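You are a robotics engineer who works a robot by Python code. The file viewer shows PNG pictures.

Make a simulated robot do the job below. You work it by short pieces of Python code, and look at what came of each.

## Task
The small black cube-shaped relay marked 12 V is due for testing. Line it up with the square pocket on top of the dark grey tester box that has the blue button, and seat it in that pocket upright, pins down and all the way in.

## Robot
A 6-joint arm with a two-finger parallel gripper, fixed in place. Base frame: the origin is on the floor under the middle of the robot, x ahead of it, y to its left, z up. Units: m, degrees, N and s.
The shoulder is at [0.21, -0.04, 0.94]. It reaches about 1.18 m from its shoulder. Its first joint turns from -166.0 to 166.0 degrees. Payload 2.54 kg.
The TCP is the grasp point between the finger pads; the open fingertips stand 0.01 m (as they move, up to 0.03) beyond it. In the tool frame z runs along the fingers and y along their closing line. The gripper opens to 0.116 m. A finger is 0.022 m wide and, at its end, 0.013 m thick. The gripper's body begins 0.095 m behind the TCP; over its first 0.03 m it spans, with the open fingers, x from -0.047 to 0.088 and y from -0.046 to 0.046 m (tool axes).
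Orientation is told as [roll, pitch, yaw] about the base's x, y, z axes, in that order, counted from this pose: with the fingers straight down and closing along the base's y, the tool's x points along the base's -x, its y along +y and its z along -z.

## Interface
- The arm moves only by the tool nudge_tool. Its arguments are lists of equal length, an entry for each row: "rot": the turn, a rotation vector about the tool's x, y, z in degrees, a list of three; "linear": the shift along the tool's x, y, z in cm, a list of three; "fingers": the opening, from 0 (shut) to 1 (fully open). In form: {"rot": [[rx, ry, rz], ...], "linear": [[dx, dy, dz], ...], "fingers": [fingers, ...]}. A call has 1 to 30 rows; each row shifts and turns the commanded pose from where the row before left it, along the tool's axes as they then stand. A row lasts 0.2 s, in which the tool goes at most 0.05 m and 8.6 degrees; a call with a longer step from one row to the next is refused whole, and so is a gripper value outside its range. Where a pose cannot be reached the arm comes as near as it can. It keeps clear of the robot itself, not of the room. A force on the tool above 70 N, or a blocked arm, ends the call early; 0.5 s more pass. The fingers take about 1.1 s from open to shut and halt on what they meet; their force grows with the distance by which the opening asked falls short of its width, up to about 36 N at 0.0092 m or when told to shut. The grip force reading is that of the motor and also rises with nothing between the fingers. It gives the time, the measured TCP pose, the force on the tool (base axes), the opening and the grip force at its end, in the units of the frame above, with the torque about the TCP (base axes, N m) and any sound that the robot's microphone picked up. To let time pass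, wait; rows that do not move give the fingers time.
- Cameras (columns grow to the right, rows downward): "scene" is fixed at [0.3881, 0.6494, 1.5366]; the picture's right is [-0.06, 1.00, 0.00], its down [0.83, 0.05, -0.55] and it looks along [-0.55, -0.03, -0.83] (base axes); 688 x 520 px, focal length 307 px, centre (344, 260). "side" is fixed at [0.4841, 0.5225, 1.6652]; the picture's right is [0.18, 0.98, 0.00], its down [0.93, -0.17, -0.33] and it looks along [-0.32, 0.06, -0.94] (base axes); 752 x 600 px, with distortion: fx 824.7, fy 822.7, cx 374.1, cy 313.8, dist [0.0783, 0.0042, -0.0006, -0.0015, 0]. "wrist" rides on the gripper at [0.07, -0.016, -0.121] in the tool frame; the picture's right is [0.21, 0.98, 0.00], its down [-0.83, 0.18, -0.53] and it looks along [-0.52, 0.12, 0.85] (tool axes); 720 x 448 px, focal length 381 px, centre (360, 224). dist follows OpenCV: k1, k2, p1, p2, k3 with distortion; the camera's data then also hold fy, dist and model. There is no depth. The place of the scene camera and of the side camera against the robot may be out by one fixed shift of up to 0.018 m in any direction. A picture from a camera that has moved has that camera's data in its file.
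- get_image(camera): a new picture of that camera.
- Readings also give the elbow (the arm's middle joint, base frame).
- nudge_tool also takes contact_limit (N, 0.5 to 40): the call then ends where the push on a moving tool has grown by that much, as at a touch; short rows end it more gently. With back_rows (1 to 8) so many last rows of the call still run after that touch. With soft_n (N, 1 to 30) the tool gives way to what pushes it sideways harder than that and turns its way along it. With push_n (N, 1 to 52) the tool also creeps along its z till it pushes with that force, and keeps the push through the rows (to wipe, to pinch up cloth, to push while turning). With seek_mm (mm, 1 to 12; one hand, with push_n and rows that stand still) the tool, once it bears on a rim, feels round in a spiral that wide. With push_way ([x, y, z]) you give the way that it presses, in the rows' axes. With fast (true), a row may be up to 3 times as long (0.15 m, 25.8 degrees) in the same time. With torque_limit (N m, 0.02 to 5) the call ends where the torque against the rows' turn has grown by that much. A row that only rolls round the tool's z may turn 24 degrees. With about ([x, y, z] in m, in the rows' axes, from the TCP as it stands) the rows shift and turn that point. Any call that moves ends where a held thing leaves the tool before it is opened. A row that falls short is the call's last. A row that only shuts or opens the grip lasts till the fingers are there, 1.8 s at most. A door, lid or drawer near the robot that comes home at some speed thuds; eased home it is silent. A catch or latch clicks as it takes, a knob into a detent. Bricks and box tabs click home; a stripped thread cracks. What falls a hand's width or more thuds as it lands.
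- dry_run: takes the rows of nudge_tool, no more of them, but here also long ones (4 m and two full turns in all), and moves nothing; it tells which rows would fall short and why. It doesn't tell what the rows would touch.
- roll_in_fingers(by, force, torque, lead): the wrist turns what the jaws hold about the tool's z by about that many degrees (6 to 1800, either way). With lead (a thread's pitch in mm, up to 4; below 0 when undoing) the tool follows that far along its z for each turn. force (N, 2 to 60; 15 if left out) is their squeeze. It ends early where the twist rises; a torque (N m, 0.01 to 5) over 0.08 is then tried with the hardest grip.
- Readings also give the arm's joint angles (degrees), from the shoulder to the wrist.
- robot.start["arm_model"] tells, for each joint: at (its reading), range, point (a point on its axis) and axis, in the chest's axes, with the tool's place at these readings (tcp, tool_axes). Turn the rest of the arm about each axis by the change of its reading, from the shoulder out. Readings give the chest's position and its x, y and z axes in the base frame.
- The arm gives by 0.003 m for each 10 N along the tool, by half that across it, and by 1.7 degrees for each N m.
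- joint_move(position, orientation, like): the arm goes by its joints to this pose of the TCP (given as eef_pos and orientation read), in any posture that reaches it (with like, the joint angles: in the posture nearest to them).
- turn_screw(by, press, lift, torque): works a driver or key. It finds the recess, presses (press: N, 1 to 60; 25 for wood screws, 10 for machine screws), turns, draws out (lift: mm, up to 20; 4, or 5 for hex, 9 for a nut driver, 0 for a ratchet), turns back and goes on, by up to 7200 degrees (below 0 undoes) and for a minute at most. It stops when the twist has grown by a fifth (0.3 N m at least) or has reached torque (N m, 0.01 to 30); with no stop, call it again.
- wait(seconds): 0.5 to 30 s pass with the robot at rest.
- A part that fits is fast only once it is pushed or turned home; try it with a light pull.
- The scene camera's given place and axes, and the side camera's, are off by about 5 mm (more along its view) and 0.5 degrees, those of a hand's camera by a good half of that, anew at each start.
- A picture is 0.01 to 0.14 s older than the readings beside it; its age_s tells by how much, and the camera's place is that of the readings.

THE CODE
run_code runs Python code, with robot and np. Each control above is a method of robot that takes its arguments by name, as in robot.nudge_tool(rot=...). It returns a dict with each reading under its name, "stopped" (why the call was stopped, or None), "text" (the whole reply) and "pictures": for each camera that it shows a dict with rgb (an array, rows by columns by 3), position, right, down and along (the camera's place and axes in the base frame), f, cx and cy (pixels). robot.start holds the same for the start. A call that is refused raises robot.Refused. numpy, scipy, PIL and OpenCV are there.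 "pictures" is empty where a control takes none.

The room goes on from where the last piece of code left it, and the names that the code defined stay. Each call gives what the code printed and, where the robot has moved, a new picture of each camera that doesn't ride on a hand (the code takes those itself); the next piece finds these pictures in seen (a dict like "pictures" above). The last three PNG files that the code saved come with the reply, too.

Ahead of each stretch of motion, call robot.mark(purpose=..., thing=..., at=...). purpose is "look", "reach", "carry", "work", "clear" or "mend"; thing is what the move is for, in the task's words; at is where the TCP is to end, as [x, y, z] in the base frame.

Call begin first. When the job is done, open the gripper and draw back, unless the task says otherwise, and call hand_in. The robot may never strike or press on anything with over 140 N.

Request:
begin()

```text
The code runs in /workdir/runs/start0.
time: 0.0
eef_pos: [0.2724, 0.3211, 1.0401]
orientation: [-0.1, 0.1, 0.0]
contact_force: [0.7, -0.7, -0.1]
ft_torque: [-0.01, 0.01, -0.05]
opening: 0.1159
gripper_force: 0.2
joint angles: [-80.2, -15.7, 0.0, 102.1, 0.0, 90.0, 80.2]
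elbow: [0.1907, -0.1598, 1.3701]
chest position: [0.2102, 0.0007, 0.9399]
chest axes: [[1.0, 0.0, -0.0005], [0.0, 1.0, -0.0003], [0.0005, 0.0003, 1.0]]
at 0 s; pictures: scene, side
```

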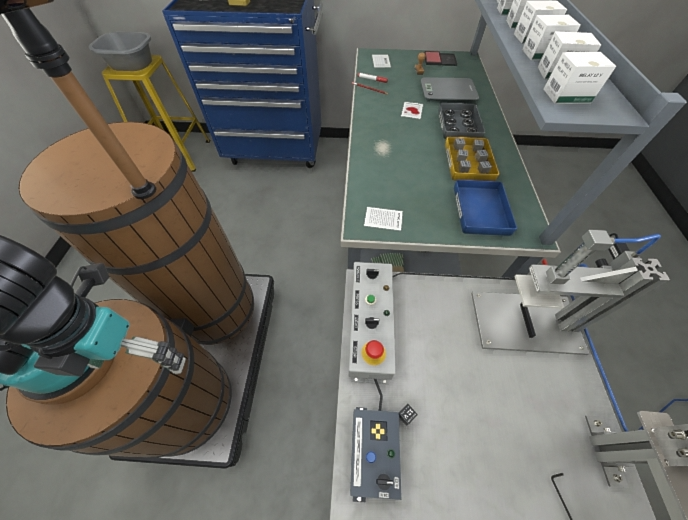

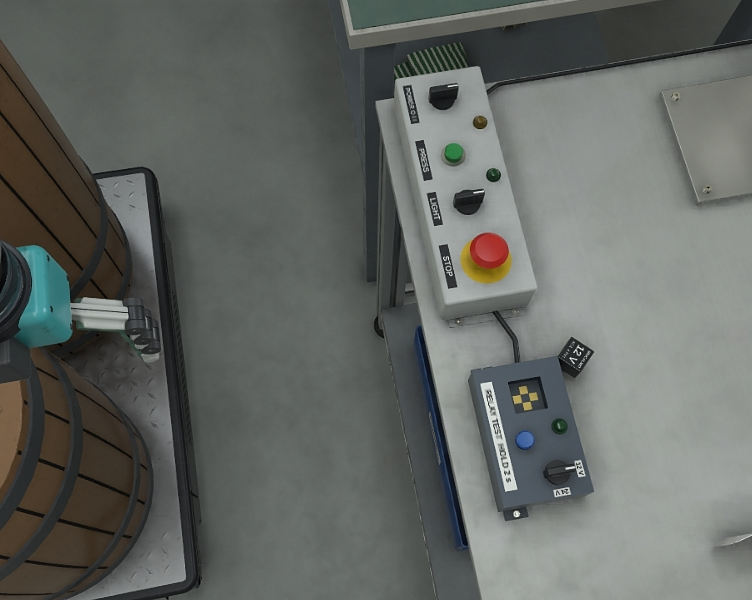

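```python
from PIL import Image
import json
s=robot.start
print({k:v for k,v in s.items() if k not in('pictures','text')})
for k,p in s['pictures'].items():
    print(k,{a:b for a,b in p.items() if a!='rgb'})
def crop(p,box,sc,name):
    im=Image.fromarray(p['rgb'] if isinstance(p,dict) else p).crop(box)
    im=im.resize((im.width*sc,im.height*sc),Image.BICUBIC); im.save(name)
crop(s['pictures']['side'],(460,320,620,450),7,'a.png')
crop(s['pictures']['scene'],(340,390,440,470),10,'b.png')
w=robot.get_image(camera='wrist')
print(w['text'])
Image.fromarray(w['pictures']['wrist']['rgb']).save('c.png')
print({a:b for a,b in w['pictures']['wrist'].items() if a!='rgb'})
```

```text
{'stopped': None, 'time': 0.0, 'eef_pos': [0.2724, 0.3211, 1.0401], 'orientation': [-0.1, 0.1, 0.0], 'contact_force': [0.7, -0.7, -0.1], 'ft_torque': [-0.01, 0.01, -0.05], 'opening': 0.1159, 'gripper_force': 0.2, 'joint angles': [-80.2, -15.7, 0.0, 102.1, 0.0, 90.0, 80.2], 'elbow': [0.1907, -0.1598, 1.3701], 'chest position': [0.2102, 0.0007, 0.9399], 'chest axes': [[1.0, 0.0, -0.0005], [0.0, 1.0, -0.0003], [0.0005, 0.0003, 1.0]], 'arm_model': {'at': [-80.2, -15.66, 0.0, 102.11, -0.01, 89.95, 80.2], 'range': [[-164.0, 164.0], [-52.0, 84.0], [0.0, 0.0], [28.0, 167.0], [-164.0, 164.0], [-115.0, 115.0], [-172.0, 172.0]], 'point': [[-0.0004, -0.0402, -0.1592], [-0.0004, -0.0402, 0.0008], [-0.0066, -0.0758, 0.1294], [-0.0211, -0.1588, 0.4294], [0.0447, 0.2217, 0.3467], [0.0617, 0.3202, 0.3468], [0.0617, 0.3203, 0.2818]], 'axis': [[0.0005, 0.0003, -1.0], [0.0, 0.0, 0.0], [0.0, 0.0, 0.0], [0.0, 0.0, 0.0], [0.1702, 0.9854, 0.0003], [-0.9854, 0.1702, -0.0006], [0.0008, 0.001, -1.0]], 'slides': [False, False, False, False, False, False, False], 'tcp': [0.0619, 0.3204, 0.1018], 'tool_axes': [[-1.0, 0.0001, -0.0008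], [0.0001, 1.0, 0.001], [0.0008, 0.001, -1.0]]}}
scene {'position': array([0.3881, 0.6494, 1.5366]), 'right': array([-0.0568,  0.9984,  0.    ]), 'down': array([ 0.8325,  0.0474, -0.552 ]), 'along': array([-0.5511, -0.0314, -0.8338]), 'f': 306.7, 'cx': 344.0, 'cy': 260.0, 'age_s': 0.037}
wrist {'position': array([0.2019, 0.3056, 1.1609]), 'right': array([-2.146e-01,  9.767e-01, -2.000e-04]), 'down': array([0.8256, 0.1815, 0.5342]), 'along': array([ 0.5217,  0.1146, -0.8454]), 'f': 381.0, 'cx': 360.0, 'cy': 224.0, 'age_s': 0.022}
side {'position': array([0.4841, 0.5225, 1.6652]), 'right': array([0.1803, 0.9836, 0.    ]), 'down': array([ 0.9295, -0.1704, -0.3271]), 'along': array([-0.3217,  0.059 , -0.945 ]), 'f': 824.7, 'cx': 374.1, 'cy': 313.8, 'fy': 822.7, 'dist': array([ 0.0783,  0.0042, -0.0006, -0.0015,  0.    ]), 'model': 'radial', 'age_s': 0.038}
taken
{'position': array([0.2019, 0.3056, 1.1609]), 'right': array([-2.146e-01,  9.767e-01, -2.000e-04]), 'down': array([0.8256, 0.1815, 0.5342]), 'along': array([ 0.5217,  0.1146, -0.8454]), 'f': 381.0, 'cx': 360.0, 'cy': 224.0, 'age_s': 0.022}
at 0 s; pictures: a.png, b.png, c.png
```

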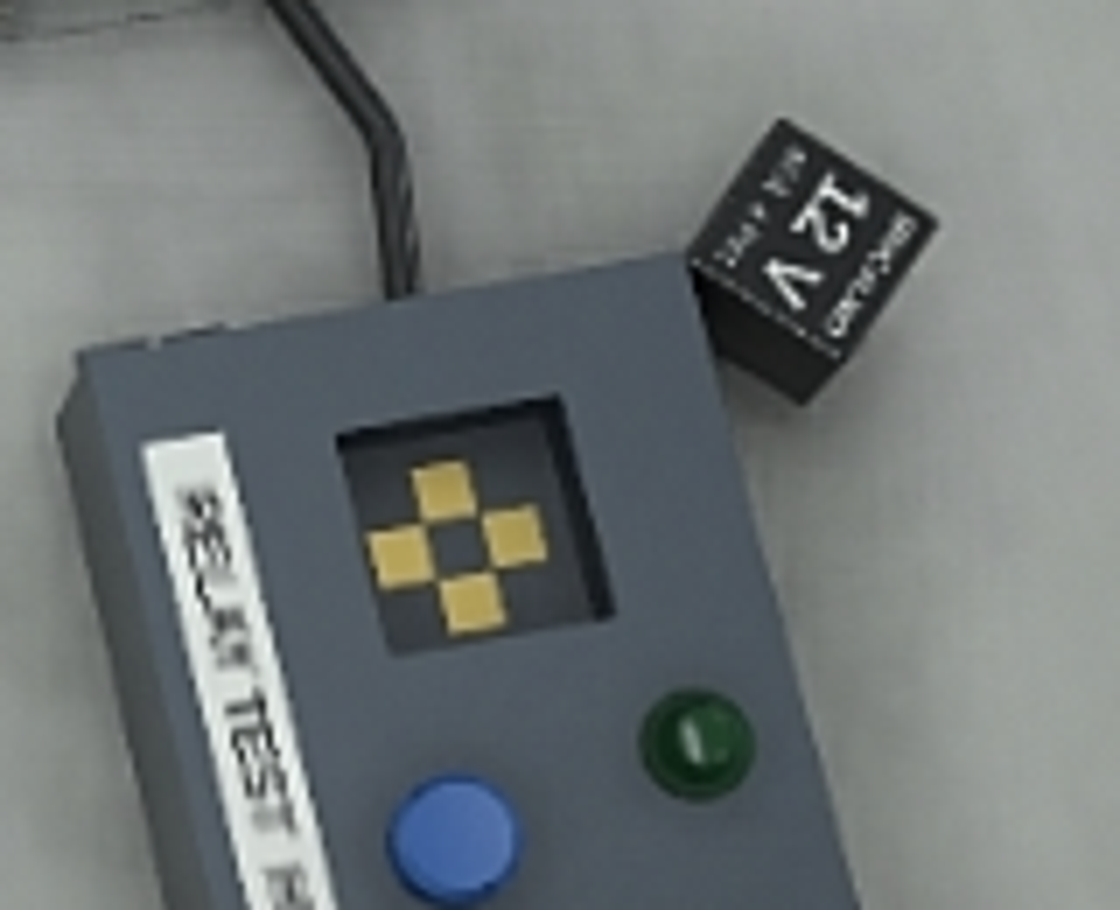

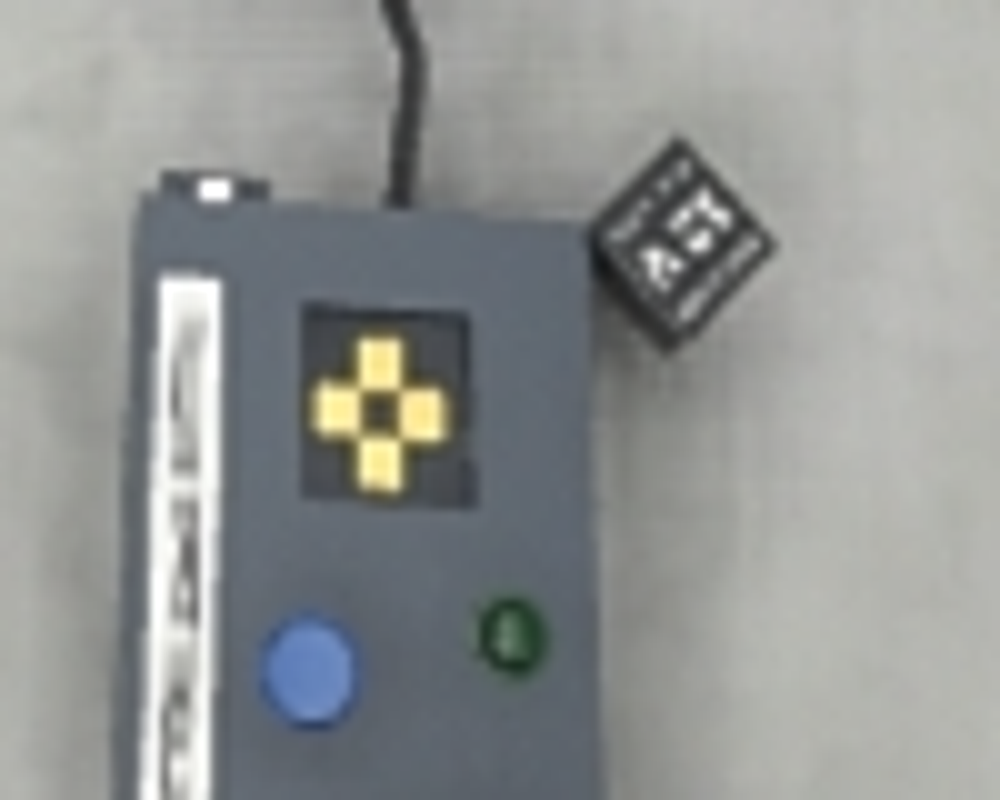

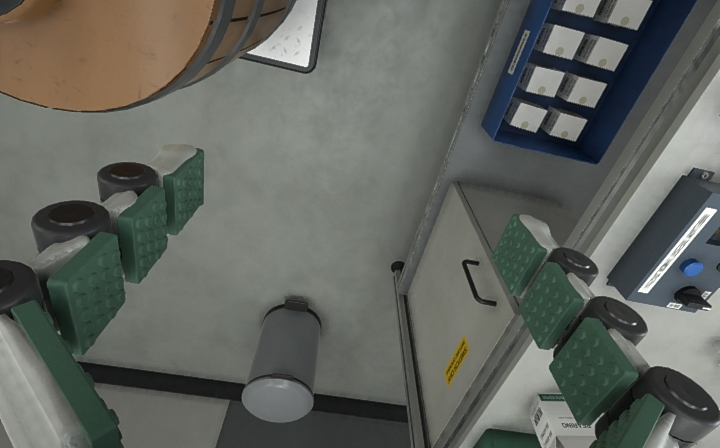

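```python
import cv2
from scipy.spatial.transform import Rotation as Rot
from scipy.optimize import least_squares
np.set_printoptions(precision=4,suppress=True)
def camR(p):
    M=np.array([p['right'],p['down'],p['along']]).T
    u,_,v=np.linalg.svd(M); return u@v
def ray(p,u,v):
    K=np.array([[p['f'],0,p['cx']],[0,p.get('fy',p['f']),p['cy']],[0,0,1.]])
    d=np.array(p.get('dist',np.zeros(5)),float)
    x=cv2.undistortPoints(np.array([[[u,v]]],float),K,d)[0,0]
    r=camR(p)@np.array([x[0],x[1],1]); return np.array(p['position']),r/np.linalg.norm(r)
def proj(p,X):
    X=np.atleast_2d(X)
    c=(X-p['position'])@camR(p)
    K=np.array([[p['f'],0,p['cx']],[0,p.get('fy',p['f']),p['cy']],[0,0,1.]])
    d=np.array(p.get('dist',np.zeros(5)),float)
    return cv2.projectPoints(c,np.zeros(3),np.zeros(3),K,d)[0][:,0]
def tri(rs):
    A=np.zeros((3,3));b=np.zeros(3)
    for o,d in rs:
        M=np.eye(3)-np.outer(d,d);A+=M;b+=M@o
    X=np.linalg.solve(A,b)
    return X,[round(float(np.linalg.norm(np.cross(X-o,d))),4) for o,d in rs]
def onz(p,u,v,z):
    o,d=ray(p,u,v); return o+d*(z-o[2])/d[2]
S=s['pictures']['side'];C=s['pictures']['scene'];W0=w['pictures']['wrist']
sd=lambda x,y:(460+x/7-.5,320+y/7-.5); sc=lambda x,y:(340+x/10-.5,390+y/10-.5)
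pairs={'pTL':((335,437),(302,303)),'pTR':((560,394),(472,312)),'pBR':((617,617),(478,508)),'pBL':((390,657),(302,497)),
'rT':((783,117),(678,135)),'rR':((940,220),(778,243)),'rB':((838,358),(682,340)),'rL':((688,258),(592,232)),'blue':((457,838),(310,670)),'boxTR':((685,252),(590,222))}
for k,(a,b) in pairs.items():
    print(k,*tri([ray(S,*sd(*a)),ray(C,*sc(*b))]))
print(tri([ray(S,*sd(457,838)),ray(C,*sc(310,670)),ray(W0,692,267)]))
crop(W0,(590,150,720,330),6,'c.png')
crop(S,(60,270,200,390),7,'a.png')
crop(C,(100,310,200,390),10,'b.png')
```

```text
pTL [0.3117 0.692  0.8707] [0.005, 0.005]
pTR [0.3116 0.7244 0.8727] [0.0051, 0.0051]
pBR [0.3442 0.7245 0.8731] [0.0053, 0.0053]
pBL [0.3443 0.6918 0.8735] [0.0052, 0.0052]
rT [0.2782 0.7652 0.875 ] [0.0053, 0.0053]
rR [0.2964 0.7837 0.8735] [0.0052, 0.0052]
rB [0.3145 0.7632 0.8773] [0.0055, 0.0055]
rL [0.296  0.7475 0.8732] [0.0058, 0.0058]
blue [0.3718 0.6928 0.8836] [0.0052, 0.0052]
boxTR [0.294  0.7479 0.87  ] [0.0054, 0.0054]
(array([0.3698, 0.6967, 0.8513]), [0.0065, 0.0055, 0.0019])
at 0 s; pictures: c.png, a.png, b.png
```

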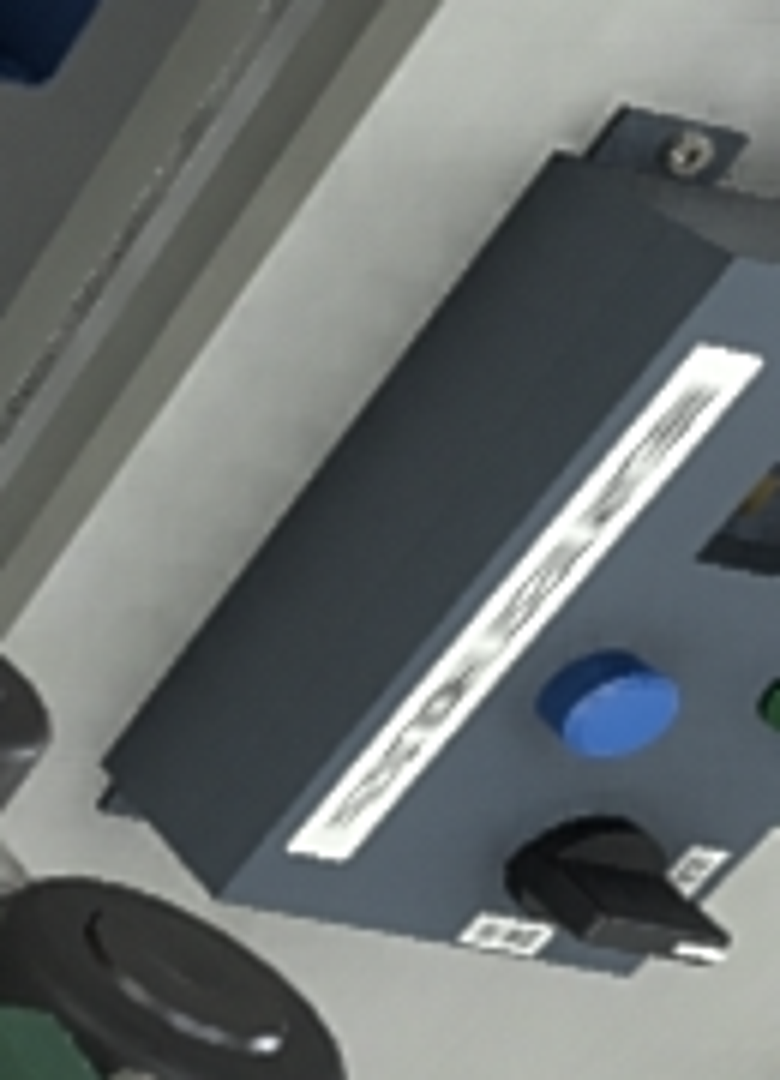

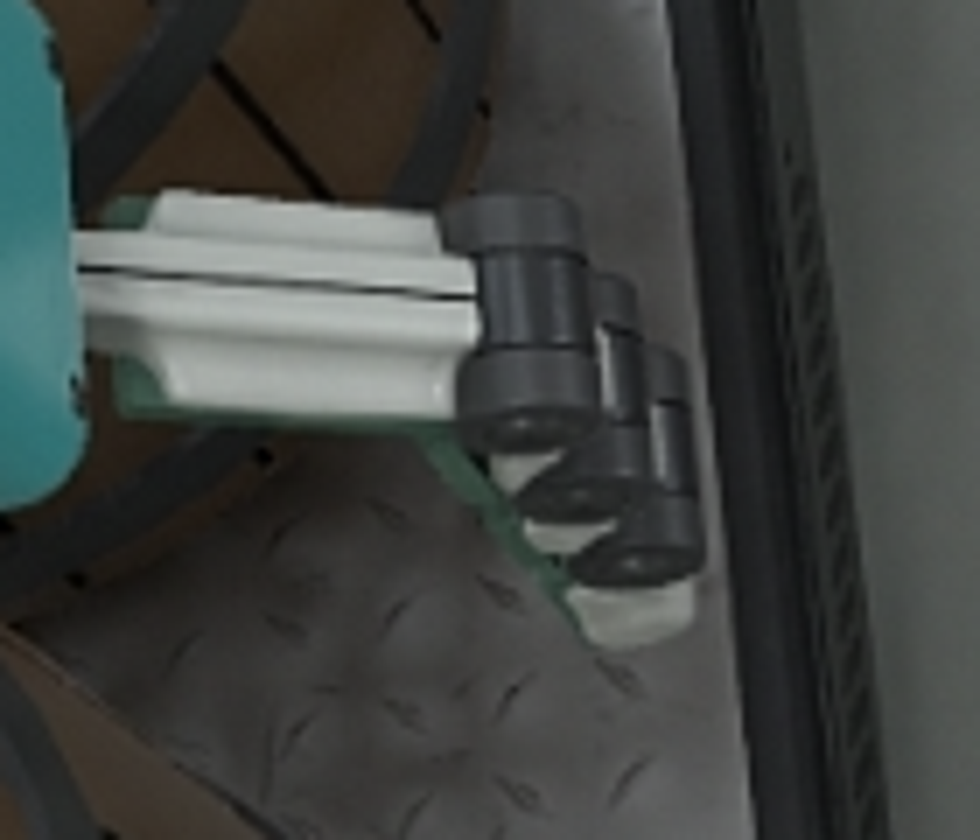

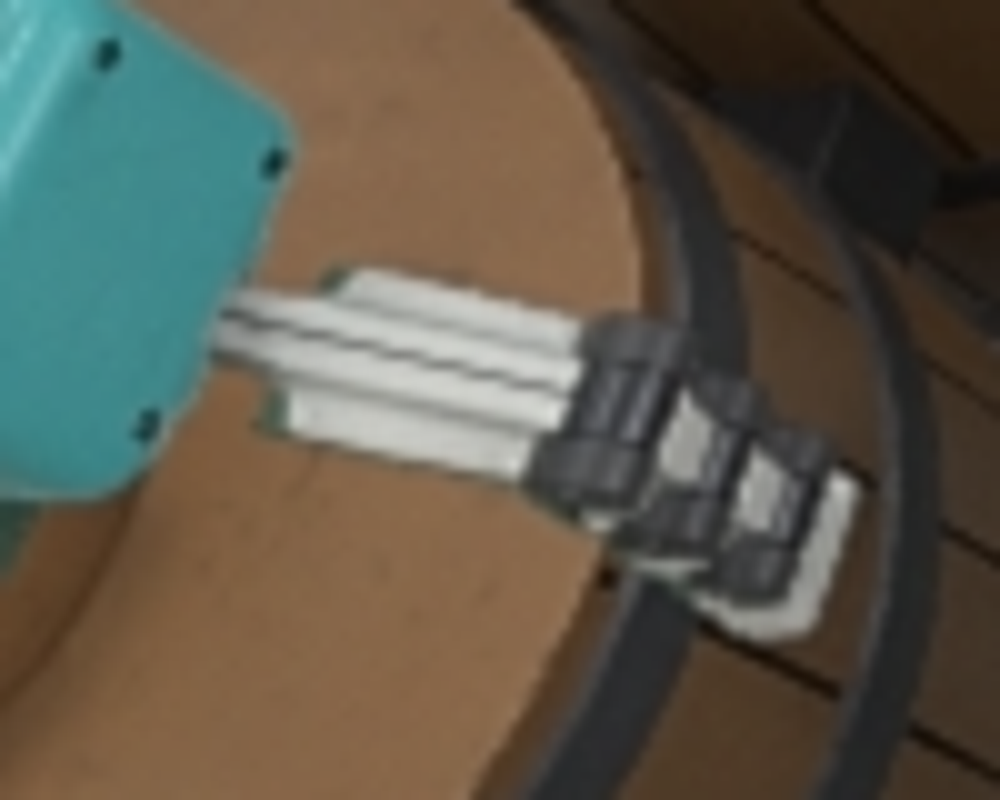

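```python
crop(S,(455,340,615,530),6,'a.png')
crop(C,(340,395,430,510),9,'b.png')
print('red',tri([ray(S,489,247),ray(C,374.5,348)]))
print('ctl corner',tri([ray(S,537,289),ray(C,394.5,373)]))
for z in (0.84,0.85,0.86):
    print(z,[onz(S,*sd(*pairs[k][0]),z) for k in ('rT','rR','rB','rL','boxTR')])
    print(z,[onz(C,*sc(*pairs[k][1]),z) for k in ('rT','rR','rB','rL','boxTR')])
print('pBL',tri([ray(S,*sd(390,657)),ray(C,*sc(302,497)),ray(W0,590+697/6-.5,150+557/6-.5)]))
crop(S,(545,325,605,390),16,'c.png')
```

```text
red (array([0.1798, 0.6991, 0.9016]), [0.0053, 0.0053])
ctl corner (array([0.2224, 0.743 , 0.8747]), [0.0045, 0.0045])
0.84 [array([0.2648, 0.7724, 0.84  ]), array([0.2845, 0.7909, 0.84  ]), array([0.3024, 0.7706, 0.84  ]), array([0.2836, 0.753 , 0.84  ]), array([0.2826, 0.7528, 0.84  ])]
0.84 [array([0.2766, 0.775 , 0.84  ]), array([0.2958, 0.7943, 0.84  ]), array([0.3145, 0.7737, 0.84  ]), array([0.2959, 0.7564, 0.84  ]), array([0.294 , 0.7561, 0.84  ])]
0.85 [array([0.2675, 0.7693, 0.85  ]), array([0.2869, 0.7877, 0.85  ]), array([0.3046, 0.7676, 0.85  ]), array([0.286 , 0.7502, 0.85  ]), array([0.285, 0.75 , 0.85 ])]
0.85 [array([0.2782, 0.7732, 0.85  ]), array([0.2971, 0.7922, 0.85  ]), array([0.3156, 0.7719, 0.85  ]), array([0.2972, 0.7549, 0.85  ]), array([0.2954, 0.7545, 0.85  ])]
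0.86 [array([0.2701, 0.7663, 0.86  ]), array([0.2894, 0.7844, 0.86  ]), array([0.3068, 0.7646, 0.86  ]), array([0.2884, 0.7474, 0.86  ]), array([0.2875, 0.7472, 0.86  ])]
0.86 [array([0.2798, 0.7714, 0.86  ]), array([0.2984, 0.7901, 0.86  ]), array([0.3167, 0.7701, 0.86  ]), array([0.2985, 0.7533, 0.86  ]), array([0.2967, 0.753 , 0.86  ])]
pBL (array([0.3417, 0.695 , 0.8462]), [0.0063, 0.0053, 0.0018])
at 0 s; pictures: a.png, b.png, c.png
```

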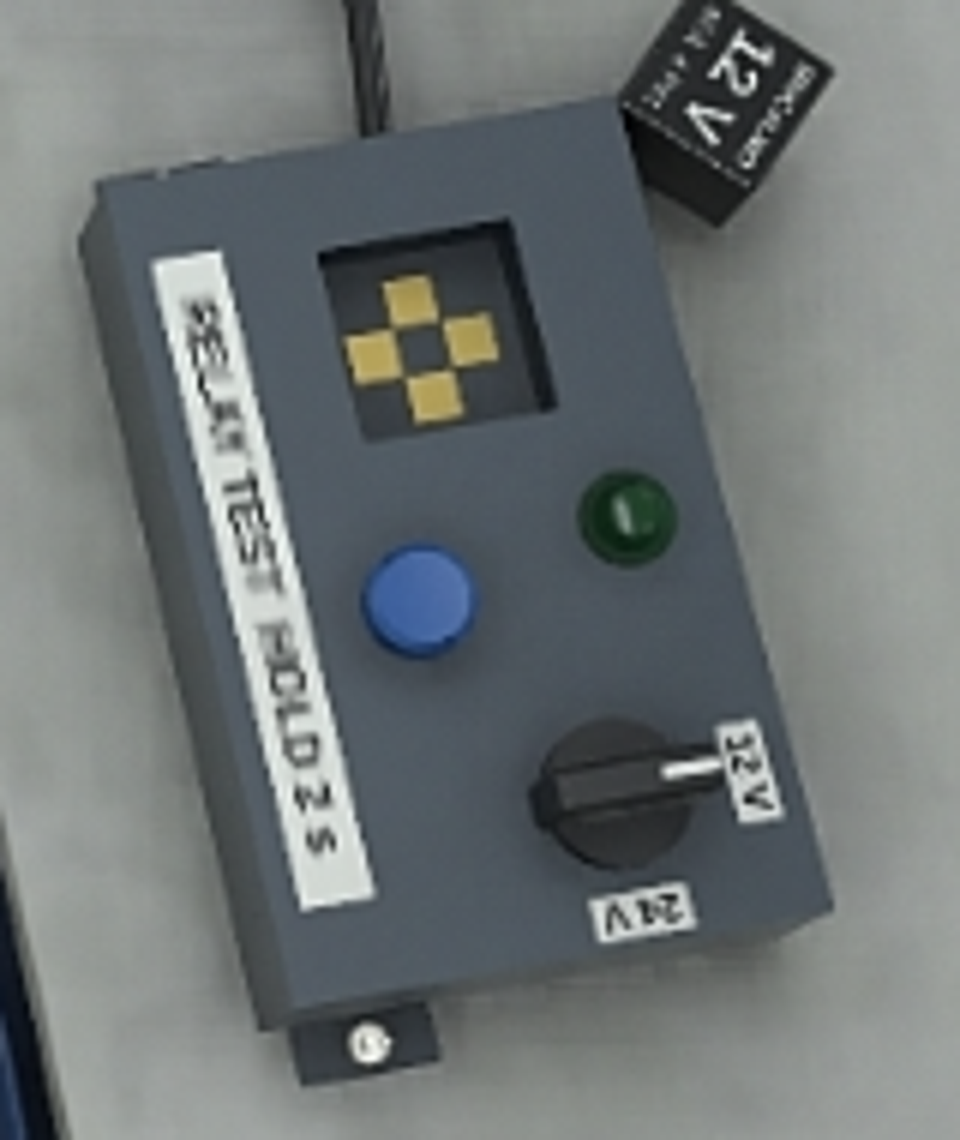

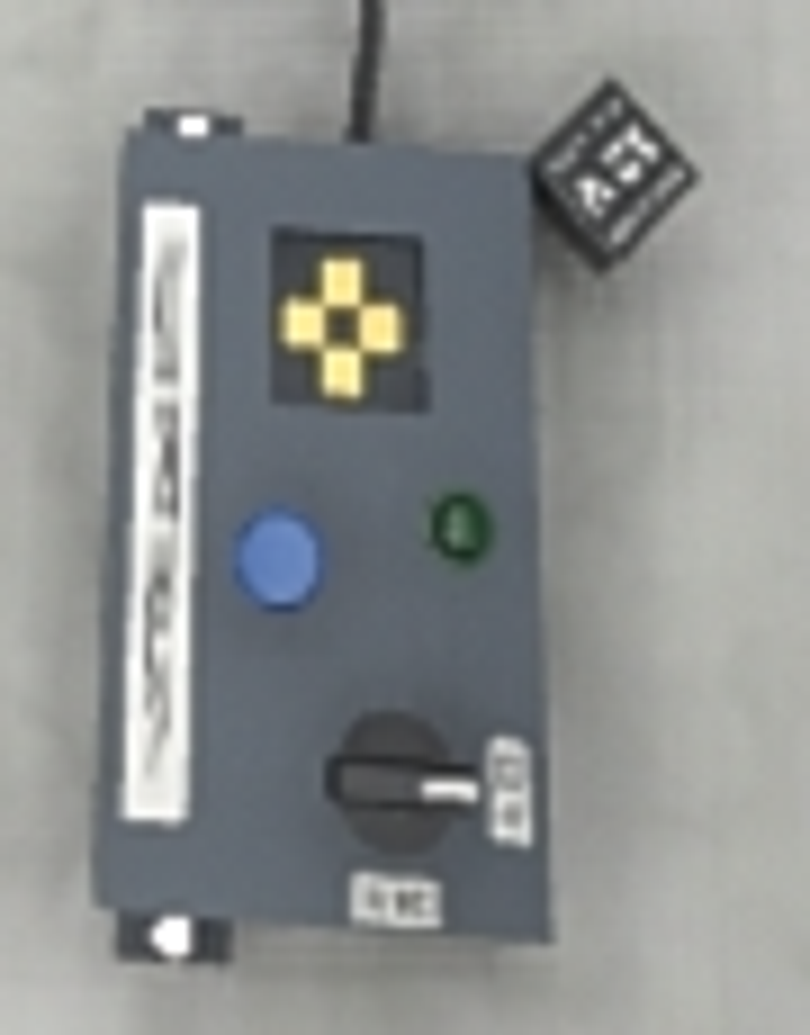

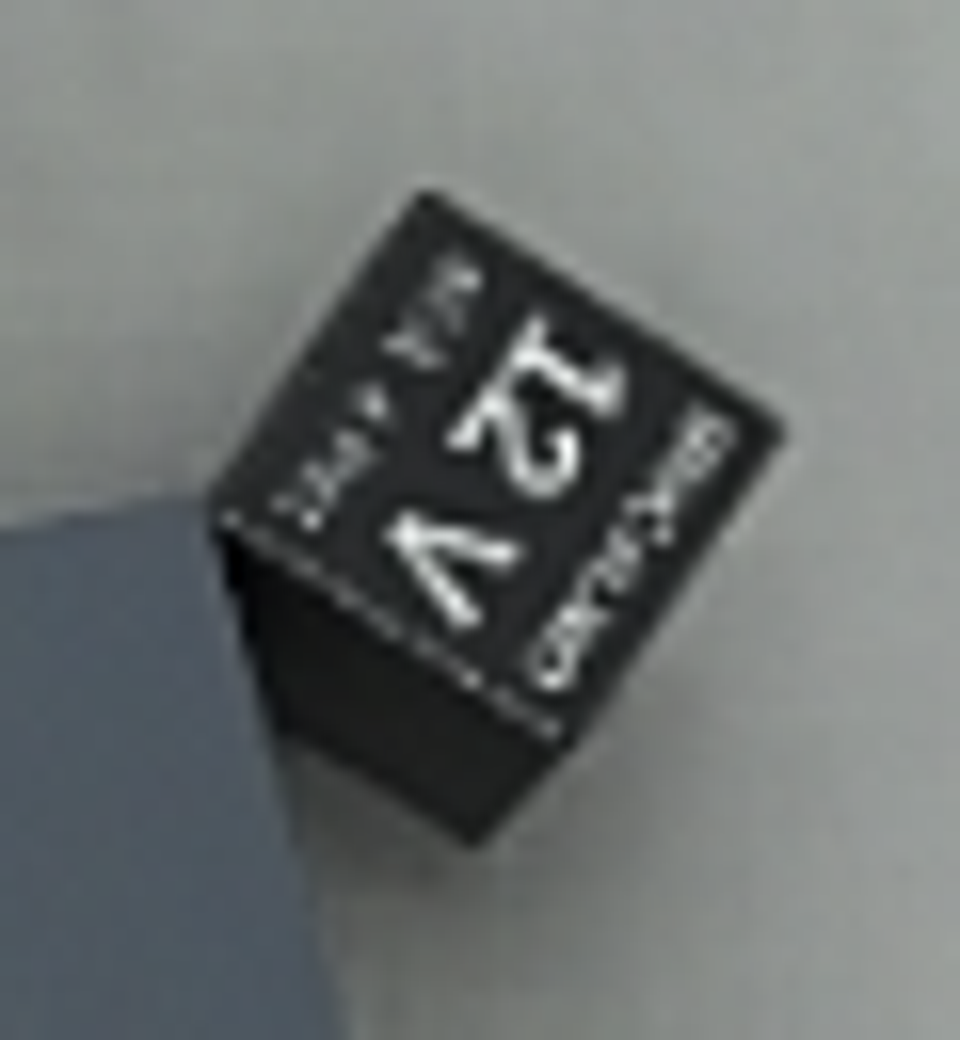

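```python
R0=np.diag([-1.,1,-1])
def Rof(o): return Rot.from_euler('xyz',o,degrees=True).as_matrix()@R0
last=robot.start
def mkrows(p0,Ra,poses,fing):
    rot=[];lin=[];p=np.array(p0,float);R=Ra
    for q,Q in poses:
        lin.append((R.T@(np.array(q)-p)*100).tolist())
        rot.append(Rot.from_matrix(R.T@Q).as_rotvec(degrees=True).tolist())
        p=np.array(q);R=Q
    return dict(rot=rot,linear=lin,fingers=[float(f) for f in fing])
def ease(t): return t*t*(3-2*t)
def bez(P,t):
    P=[np.array(p,float) for p in P]
    while len(P)>1: P=[a*(1-t)+b*t for a,b in zip(P[:-1],P[1:])]
    return P[0]
def plan(to,ori,n,f0,f1,via=(),p0=None,o0=None):
    p0=np.array(last['eef_pos'] if p0 is None else p0);Ra=Rof(last['orientation'] if o0 is None else o0);Rb=Rof(ori)
    rv=Rot.from_matrix(Ra.T@Rb).as_rotvec()
    ts=[ease((i+1)/n) for i in range(n)]
    poses=[(bez([p0,*via,to],t),Ra@Rot.from_rotvec(rv*t).as_matrix()) for t in ts]
    return mkrows(p0,Ra,poses,[f0+(f1-f0)*(i+1)/n for i in range(n)])
def show(r):
    print({k:r[k] for k in r if k not in('pictures','text','chest position','chest axes')})
def wrist():
    return robot.get_image(camera='wrist')['pictures']['wrist']
tgt=[0.292,0.772,0.935]
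rows=plan(tgt,[0,0,-45],18,1,0.45,via=[[0.285,0.66,1.03]])
print(max(np.linalg.norm(rows['linear'],axis=1)))
d=robot.dry_run(**rows);print(d['text'])
```

```text
4.20765283337065
every row is in reach
at 0 s; pictures: scene, side
```

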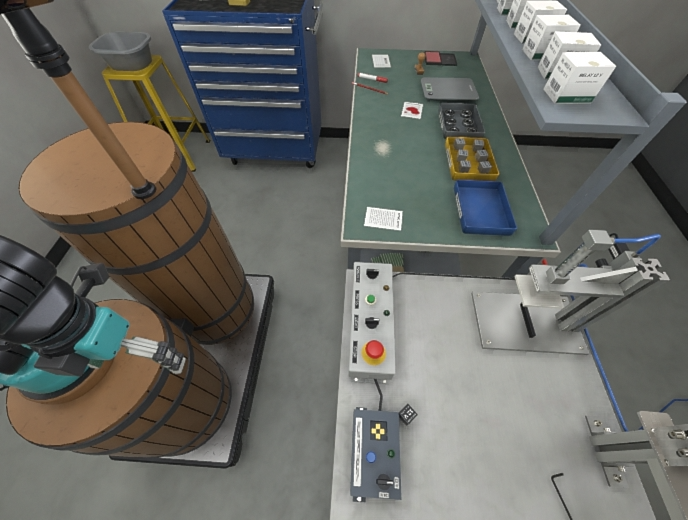

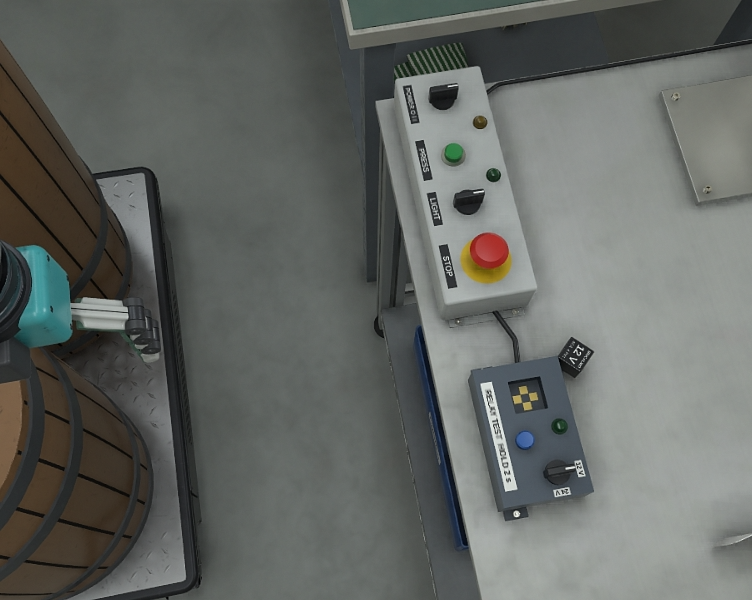

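```python
robot.mark(purpose='reach',thing='black 12 V relay',at=tgt)
last=robot.nudge_tool(**rows);show(last)
W1=wrist();r1=last
Image.fromarray(W1['rgb']).resize((1440,896),Image.BICUBIC).save('a.png')
print({a:b for a,b in W1.items() if a!='rgb'})
```

```text
{'stopped': None, 'time': 4.0, 'eef_pos': [0.2926, 0.7723, 0.9362], 'orientation': [0.1, 0.0, -44.7], 'contact_force': [-0.5, 0.3, -0.5], 'ft_torque': [0.02, -0.01, -0.01], 'opening': 0.0523, 'gripper_force': 0.1, 'joint angles': [-84.2, 46.7, 0.0, 99.1, -0.1, 89.8, 128.9], 'elbow': [0.2419, 0.2846, 1.2457], "joints allow a turn about the tool's z of": [40.0, -300.0]}
{'position': array([0.2318, 0.8109, 1.0568]), 'right': array([0.5348, 0.845 , 0.0018]), 'down': array([ 0.7139, -0.4529,  0.5341]), 'along': array([ 0.4522, -0.2844, -0.8454]), 'f': 381.0, 'cx': 360.0, 'cy': 224.0, 'age_s': 0.038}
at 4 s; pictures: scene, side, a.png
```

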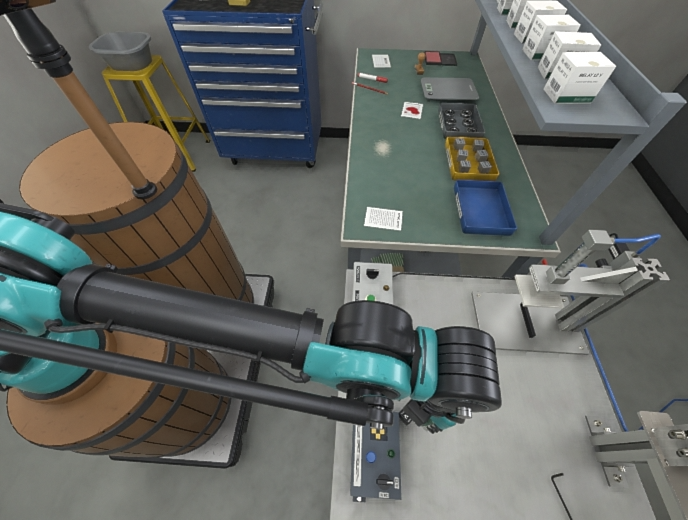

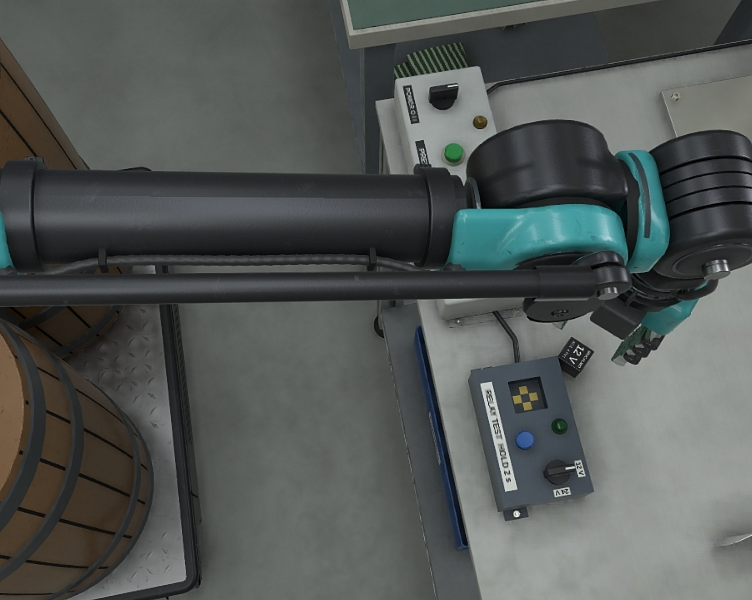

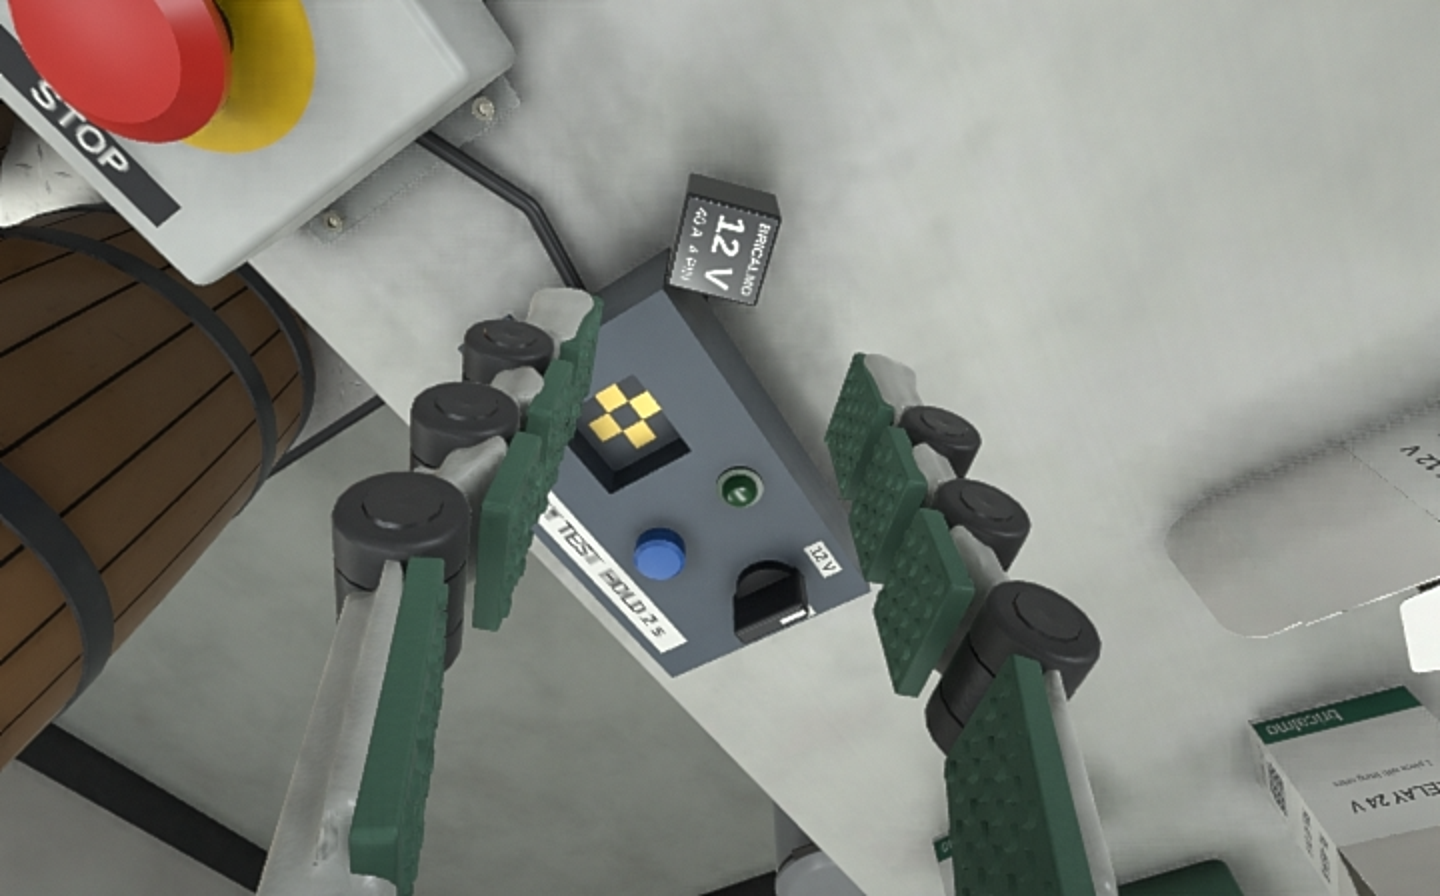

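```python
def wavg(n=6,cam='wrist'):
    ps=[robot.get_image(camera=cam)['pictures'][cam] for _ in range(n)]
    p=dict(ps[0]);p['rgb']=np.mean([q['rgb'] for q in ps],0).round().astype(np.uint8);return p
crop(W1,(320,75,405,165),12,'a.png')
crop(W1,(255,130,445,345),5,'b.png')
crop(W1,(275,175,355,255),12,'c.png')
```

```text
at 4 s; pictures: a.png, b.png, c.png
```

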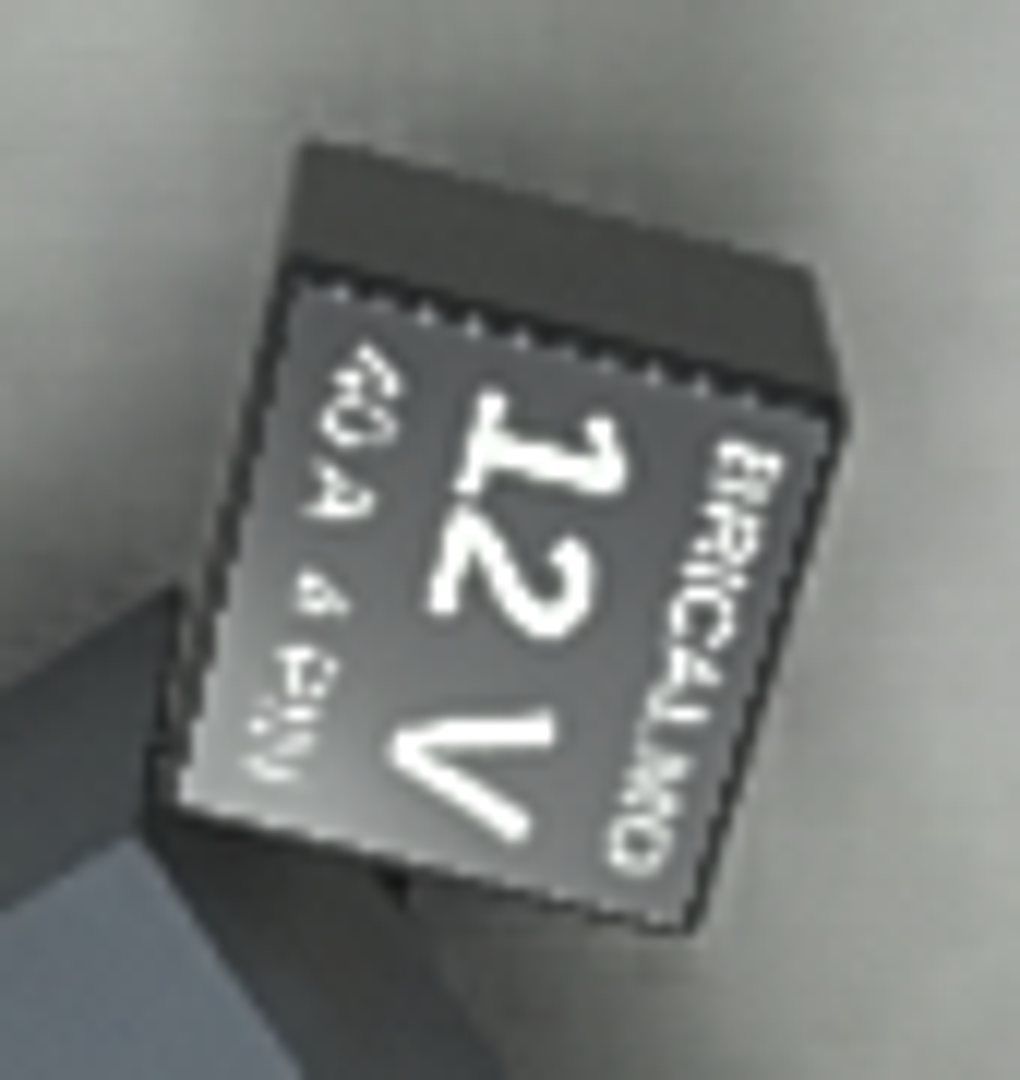

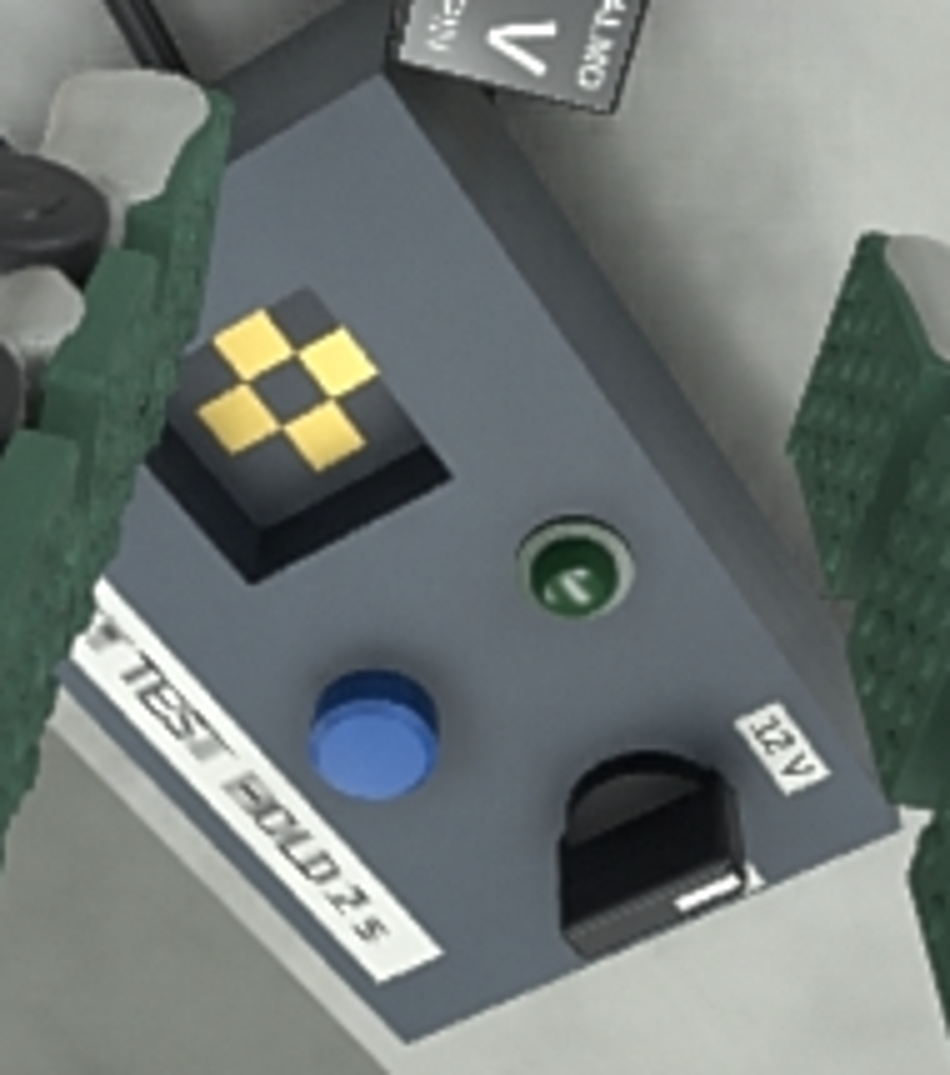

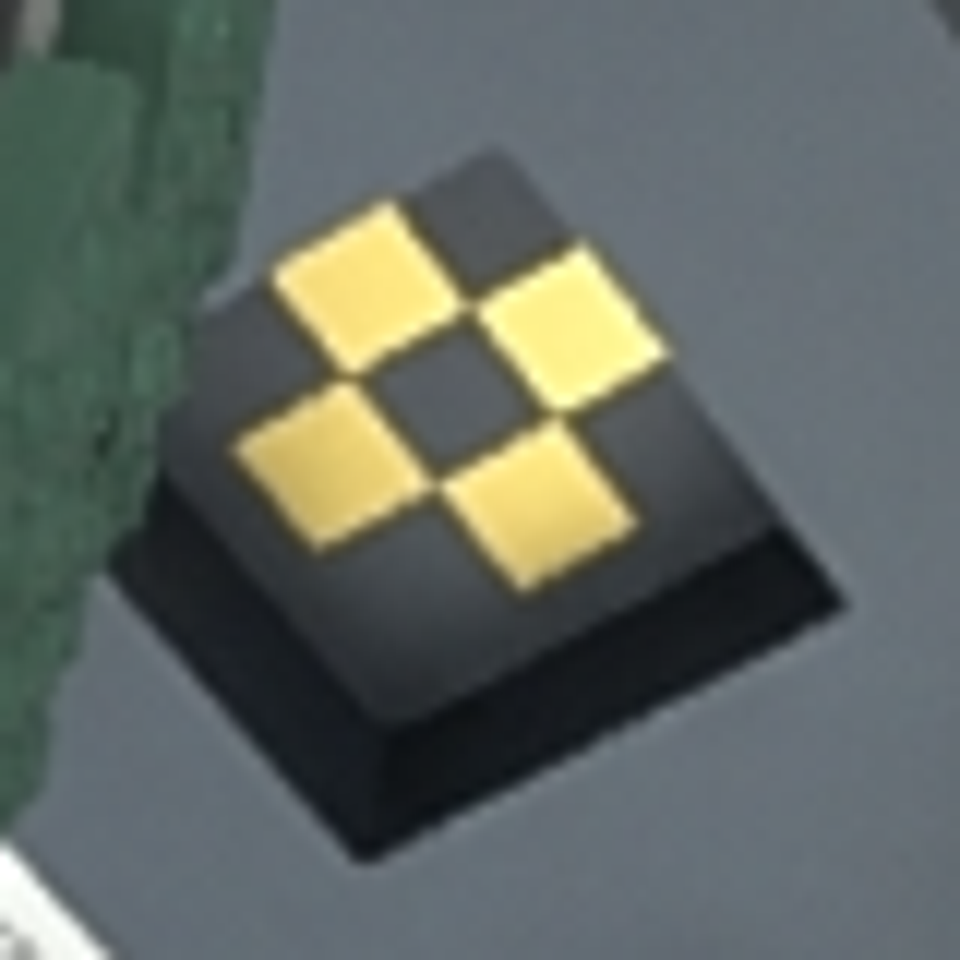

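```python
cv=lambda x0,y0,k:(lambda x,y:(x0+x/k-.5,y0+y/k-.5))
a=cv(320,75,12);b=cv(255,130,5);c=cv(275,175,12);w0=cv(590,150,6);s6=cv(455,340,6);s16=cv(545,325,16);c9=cv(340,395,9)
obs={'W1':dict(rT=a(283,255),rR=a(850,400),rB=a(697,942),rL=a(155,815),rTb=a(303,137),rRb=a(812,265),bTR=a(137,840),bTRb=a(180,585),bBR=b(903,828),bBL=b(408,1043),lBR=b(443,953),lBL=b(380,982),pTR=c(497,143),pBR=c(850,605),pBL=c(365,868),pBLb=c(388,732),pad=c(452,397),blue=b(374,750),l12=b(783,748)),
'W0':dict(bTL=w0(735,258),bTLb=w0(557,152),bBL=w0(218,897),bBLb=w0(103,767),bBR=w0(632,977),lTL=w0(700,343),lTR=w0(765,357),lBL=w0(287,850),lBR=w0(350,860),pBL=w0(697,557),blue=w0(620,712)),
'S':dict(bTL=s6(97,183),bTLb=s6(78,240),bBL=s6(295,1005),bBLb=s6(260,1030),bBR=s6(834,908),bTR=s6(618,96),lTL=s6(151,259),lTR=s6(220,250),lBL=s6(303,910),lBR=s6(376,897),pTL=s6(318,254),pTR=s6(511,218),pBR=s6(558,408),pBL=s6(364,443),pad=s6(422,348),blue=s6(422,600),l12=s6(749,771),rT=s16(425,183),rR=s16(793,425),rB=s16(570,752),rL=s16(205,508),rBb=s16(475,853)),
'C':dict(lTL=c9(143,203),lTR=c9(200,205),lBL=c9(122,820),lBR=c9(186,823),pad=c9(342,326),bBR=c9(553,942),bTR=c9(530,155),blue=c9(279,558),pTL=sc(302,303),pTR=sc(472,312),pBR=sc(478,508),pBL=sc(302,497),rT=sc(678,135),rR=sc(778,243))}
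cams={'W0':(W0,robot.start),'W1':(W1,r1),'S':(S,None),'C':(C,None)}
def rz(a): return Rot.from_euler('z',a,degrees=True).as_matrix()
G0=dict(px=.325,py=.712,zt=.845,yaw=0,pw=.034,pd=.014,zb=.805,x0=-.035,x1=.11,y0=-.05,y1=.04,lx0=-.02,lx1=.1,ly0=-.045,ly1=-.035,blx=.045,bly=-.015,blz=.008,l12x=.09,l12y=.03,rx=.292,ry=.772,rzt=.845,ryaw=-45,rw=.028,rh=.025)
keys=list(G0)
def pts(g):
    R=rz(g['yaw']);o=np.array([g['px'],g['py'],g['zt']]);h=g['pw']/2;H=g['zb']-g['zt']
    L=dict(pTL=(-h,-h,0),pTR=(-h,h,0),pBR=(h,h,0),pBL=(h,-h,0),pBLb=(h,-h,-g['pd']),pBRb=(h,h,-g['pd']),pad=(0,0,-g['pd']),blue=(g['blx'],g['bly'],g['blz']),l12=(g['l12x'],g['l12y'],0))
    for n,(i,j) in dict(TL=(0,0),TR=(0,1),BR=(1,1),BL=(1,0)).items():
        L['b'+n]=(g['x%d'%i],g['y%d'%j],0);L['b'+n+'b']=(g['x%d'%i],g['y%d'%j],H);L['l'+n]=(g['lx%d'%i],g['ly%d'%j],0)
    P={k:o+R@np.array(v) for k,v in L.items()}
    R=rz(g['ryaw']);o=np.array([g['rx'],g['ry'],g['rzt']]);h=g['rw']/2
    for n,(i,j) in dict(rT=(-1,-1),rR=(-1,1),rB=(1,1),rL=(1,-1)).items():
        P[n]=o+R@np.array([i*h,j*h,0]);P[n+'b']=P[n]-[0,0,g['rh']]
    return P
def adj(p,r,e):
    q=dict(p);T=np.eye(3) if r is None else Rof(r['orientation'])
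    q['position']=p['position']+T@e[:3]
    M=camR(p)@Rot.from_rotvec(e[3:],degrees=True).as_matrix()
    q['right'],q['down'],q['along']=M.T;return q
def unpack(x):
    g=dict(zip(keys,x));e=x[len(keys):].reshape(-1,6)
    cs={k:adj(p,r,e[0] if k[0]=='W' else e[1] if k=='S' else e[2]) for k,(p,r) in cams.items()}
    ws=[k for k in cams if k[0]=='W']
    for i,k in enumerate(ws): cs[k]=adj(cs[k],None,e[3+i])
    return g,e,cs
extra=lambda g,e,cs:[]
def res(x):
    g,e,cs=unpack(x);P=pts(g);out=[]
    for k,o in obs.items():
        out+=list(((proj(cs[k],np.array([P[n] for n in o]))-np.array(list(o.values())))/0.45).ravel())
    out+=list(e[0]/([.002]*3+[.25]*3))+list(e[1]/([.01]*3+[.4]*3))+list(e[2]/([.01]*3+[.4]*3))
    for q in e[3:]: out+=list(q/([.0003]*3+[.06]*3))
    return np.array(out+list(extra(g,e,cs)))
def fit():
    nw=sum(k[0]=='W' for k in cams)
    x0=np.r_[[G0[k] for k in keys],np.zeros(18+6*nw)]
    f=least_squares(res,x0,x_scale='jac');sd_=np.sqrt(np.diag(np.linalg.pinv(f.jac.T@f.jac)))
    g,e,cs=unpack(f.x)
    print({k:(round(float(g[k]),4),round(float(sd_[i]),4)) for i,k in enumerate(keys)});print(e);print(sd_[len(keys):len(keys)+6]);print('rms',np.sqrt(np.mean(f.fun**2)),np.abs(f.fun).max())
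    return g,e,cs
g,e,cs=fit()
# fingertip pad corners in the tool frame
def toolray(p,r,u,v):
    o,d=ray(p,u,v);T=Rof(r['orientation']);return T.T@(o-r['eef_pos']),T.T@d
for nm,uv,y in (('R near',b(866,234),.0261),('R far',b(786,448),.0261),('L near',b(232,98),-.0261)):
    for cam in (W1,cs['W1']):
        o,d=toolray(cam,r1,*uv);print(nm,o+d*(y-o[1])/d[1], o+d*((.011 if 'near' in nm else -.011)-o[0])/d[0])
```

```text
{'px': (0.3252, 0.0016), 'py': (0.7158, 0.0015), 'zt': (0.8439, 0.0023), 'yaw': (-0.1697, 0.1618), 'pw': (0.0334, 0.0002), 'pd': (0.0139, 0.0005), 'zb': (0.8049, 0.0024), 'x0': (-0.0346, 0.0002), 'x1': (0.1046, 0.0004), 'y0': (-0.05, 0.0003), 'y1': (0.0399, 0.0002), 'lx0': (-0.0201, 0.0003), 'lx1': (0.09, 0.0004), 'ly0': (-0.0451, 0.0003), 'ly1': (-0.0328, 0.0003), 'blx': (0.0451, 0.0003), 'bly': (-0.0152, 0.0003), 'blz': (0.0069, 0.0004), 'l12x': (0.0811, 0.0004), 'l12y': (0.0318, 0.0003), 'rx': (0.2916, 0.0017), 'ry': (0.776, 0.0015), 'rzt': (0.8404, 0.0024), 'ryaw': (-46.2218, 0.3254), 'rw': (0.0275, 0.0002), 'rh': (0.0258, 0.0009)}
[[ 0.0003  0.0007 -0.0005  0.0935  0.2541 -0.1244]
 [ 0.003   0.0023 -0.0018 -0.1908  0.2279  0.1141]
 [-0.0039  0.0018 -0.0101  0.1234  0.0975 -0.0083]
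 [-0.     -0.      0.      0.0134  0.0086  0.0117]
 [ 0.     -0.     -0.     -0.008   0.006  -0.0189]]
[0.0019 0.0016 0.0019 0.1288 0.1216 0.1389]
rms 0.49367788848611255 2.2205521967315334
R near [0.0113 0.0261 0.0211] [0.011  0.0263 0.0219]
R near [0.0139 0.0261 0.0163] [0.011  0.0282 0.0233]
R far [-0.0108  0.0261  0.023 ] [-0.011   0.0262  0.0234]
R far [-0.0074  0.0261  0.0178] [-0.011   0.028   0.0243]
L near [ 0.0111 -0.0261  0.023 ] [ 0.011  -0.0261  0.0232]
L near [ 0.0043 -0.0261  0.0406] [ 0.011  -0.0249  0.0242]
at 4 s; pictures: none, as the robot has not moved
```

```python
crop(W1,(195,135,315,325),6,'a.png')
crop(W1,(400,165,530,355),6,'b.png')
im=Image.new('RGB',(1500,1100))
im.paste(Image.fromarray(W0['rgb']).crop((65,135,215,355)).resize((750,1100),Image.BICUBIC),(0,0))
im.paste(Image.fromarray(W0['rgb']).crop((485,205,635,425)).resize((750,1100),Image.BICUBIC),(750,0));im.save('c.png')
```

```text
at 4 s; pictures: a.png, b.png, c.png
```

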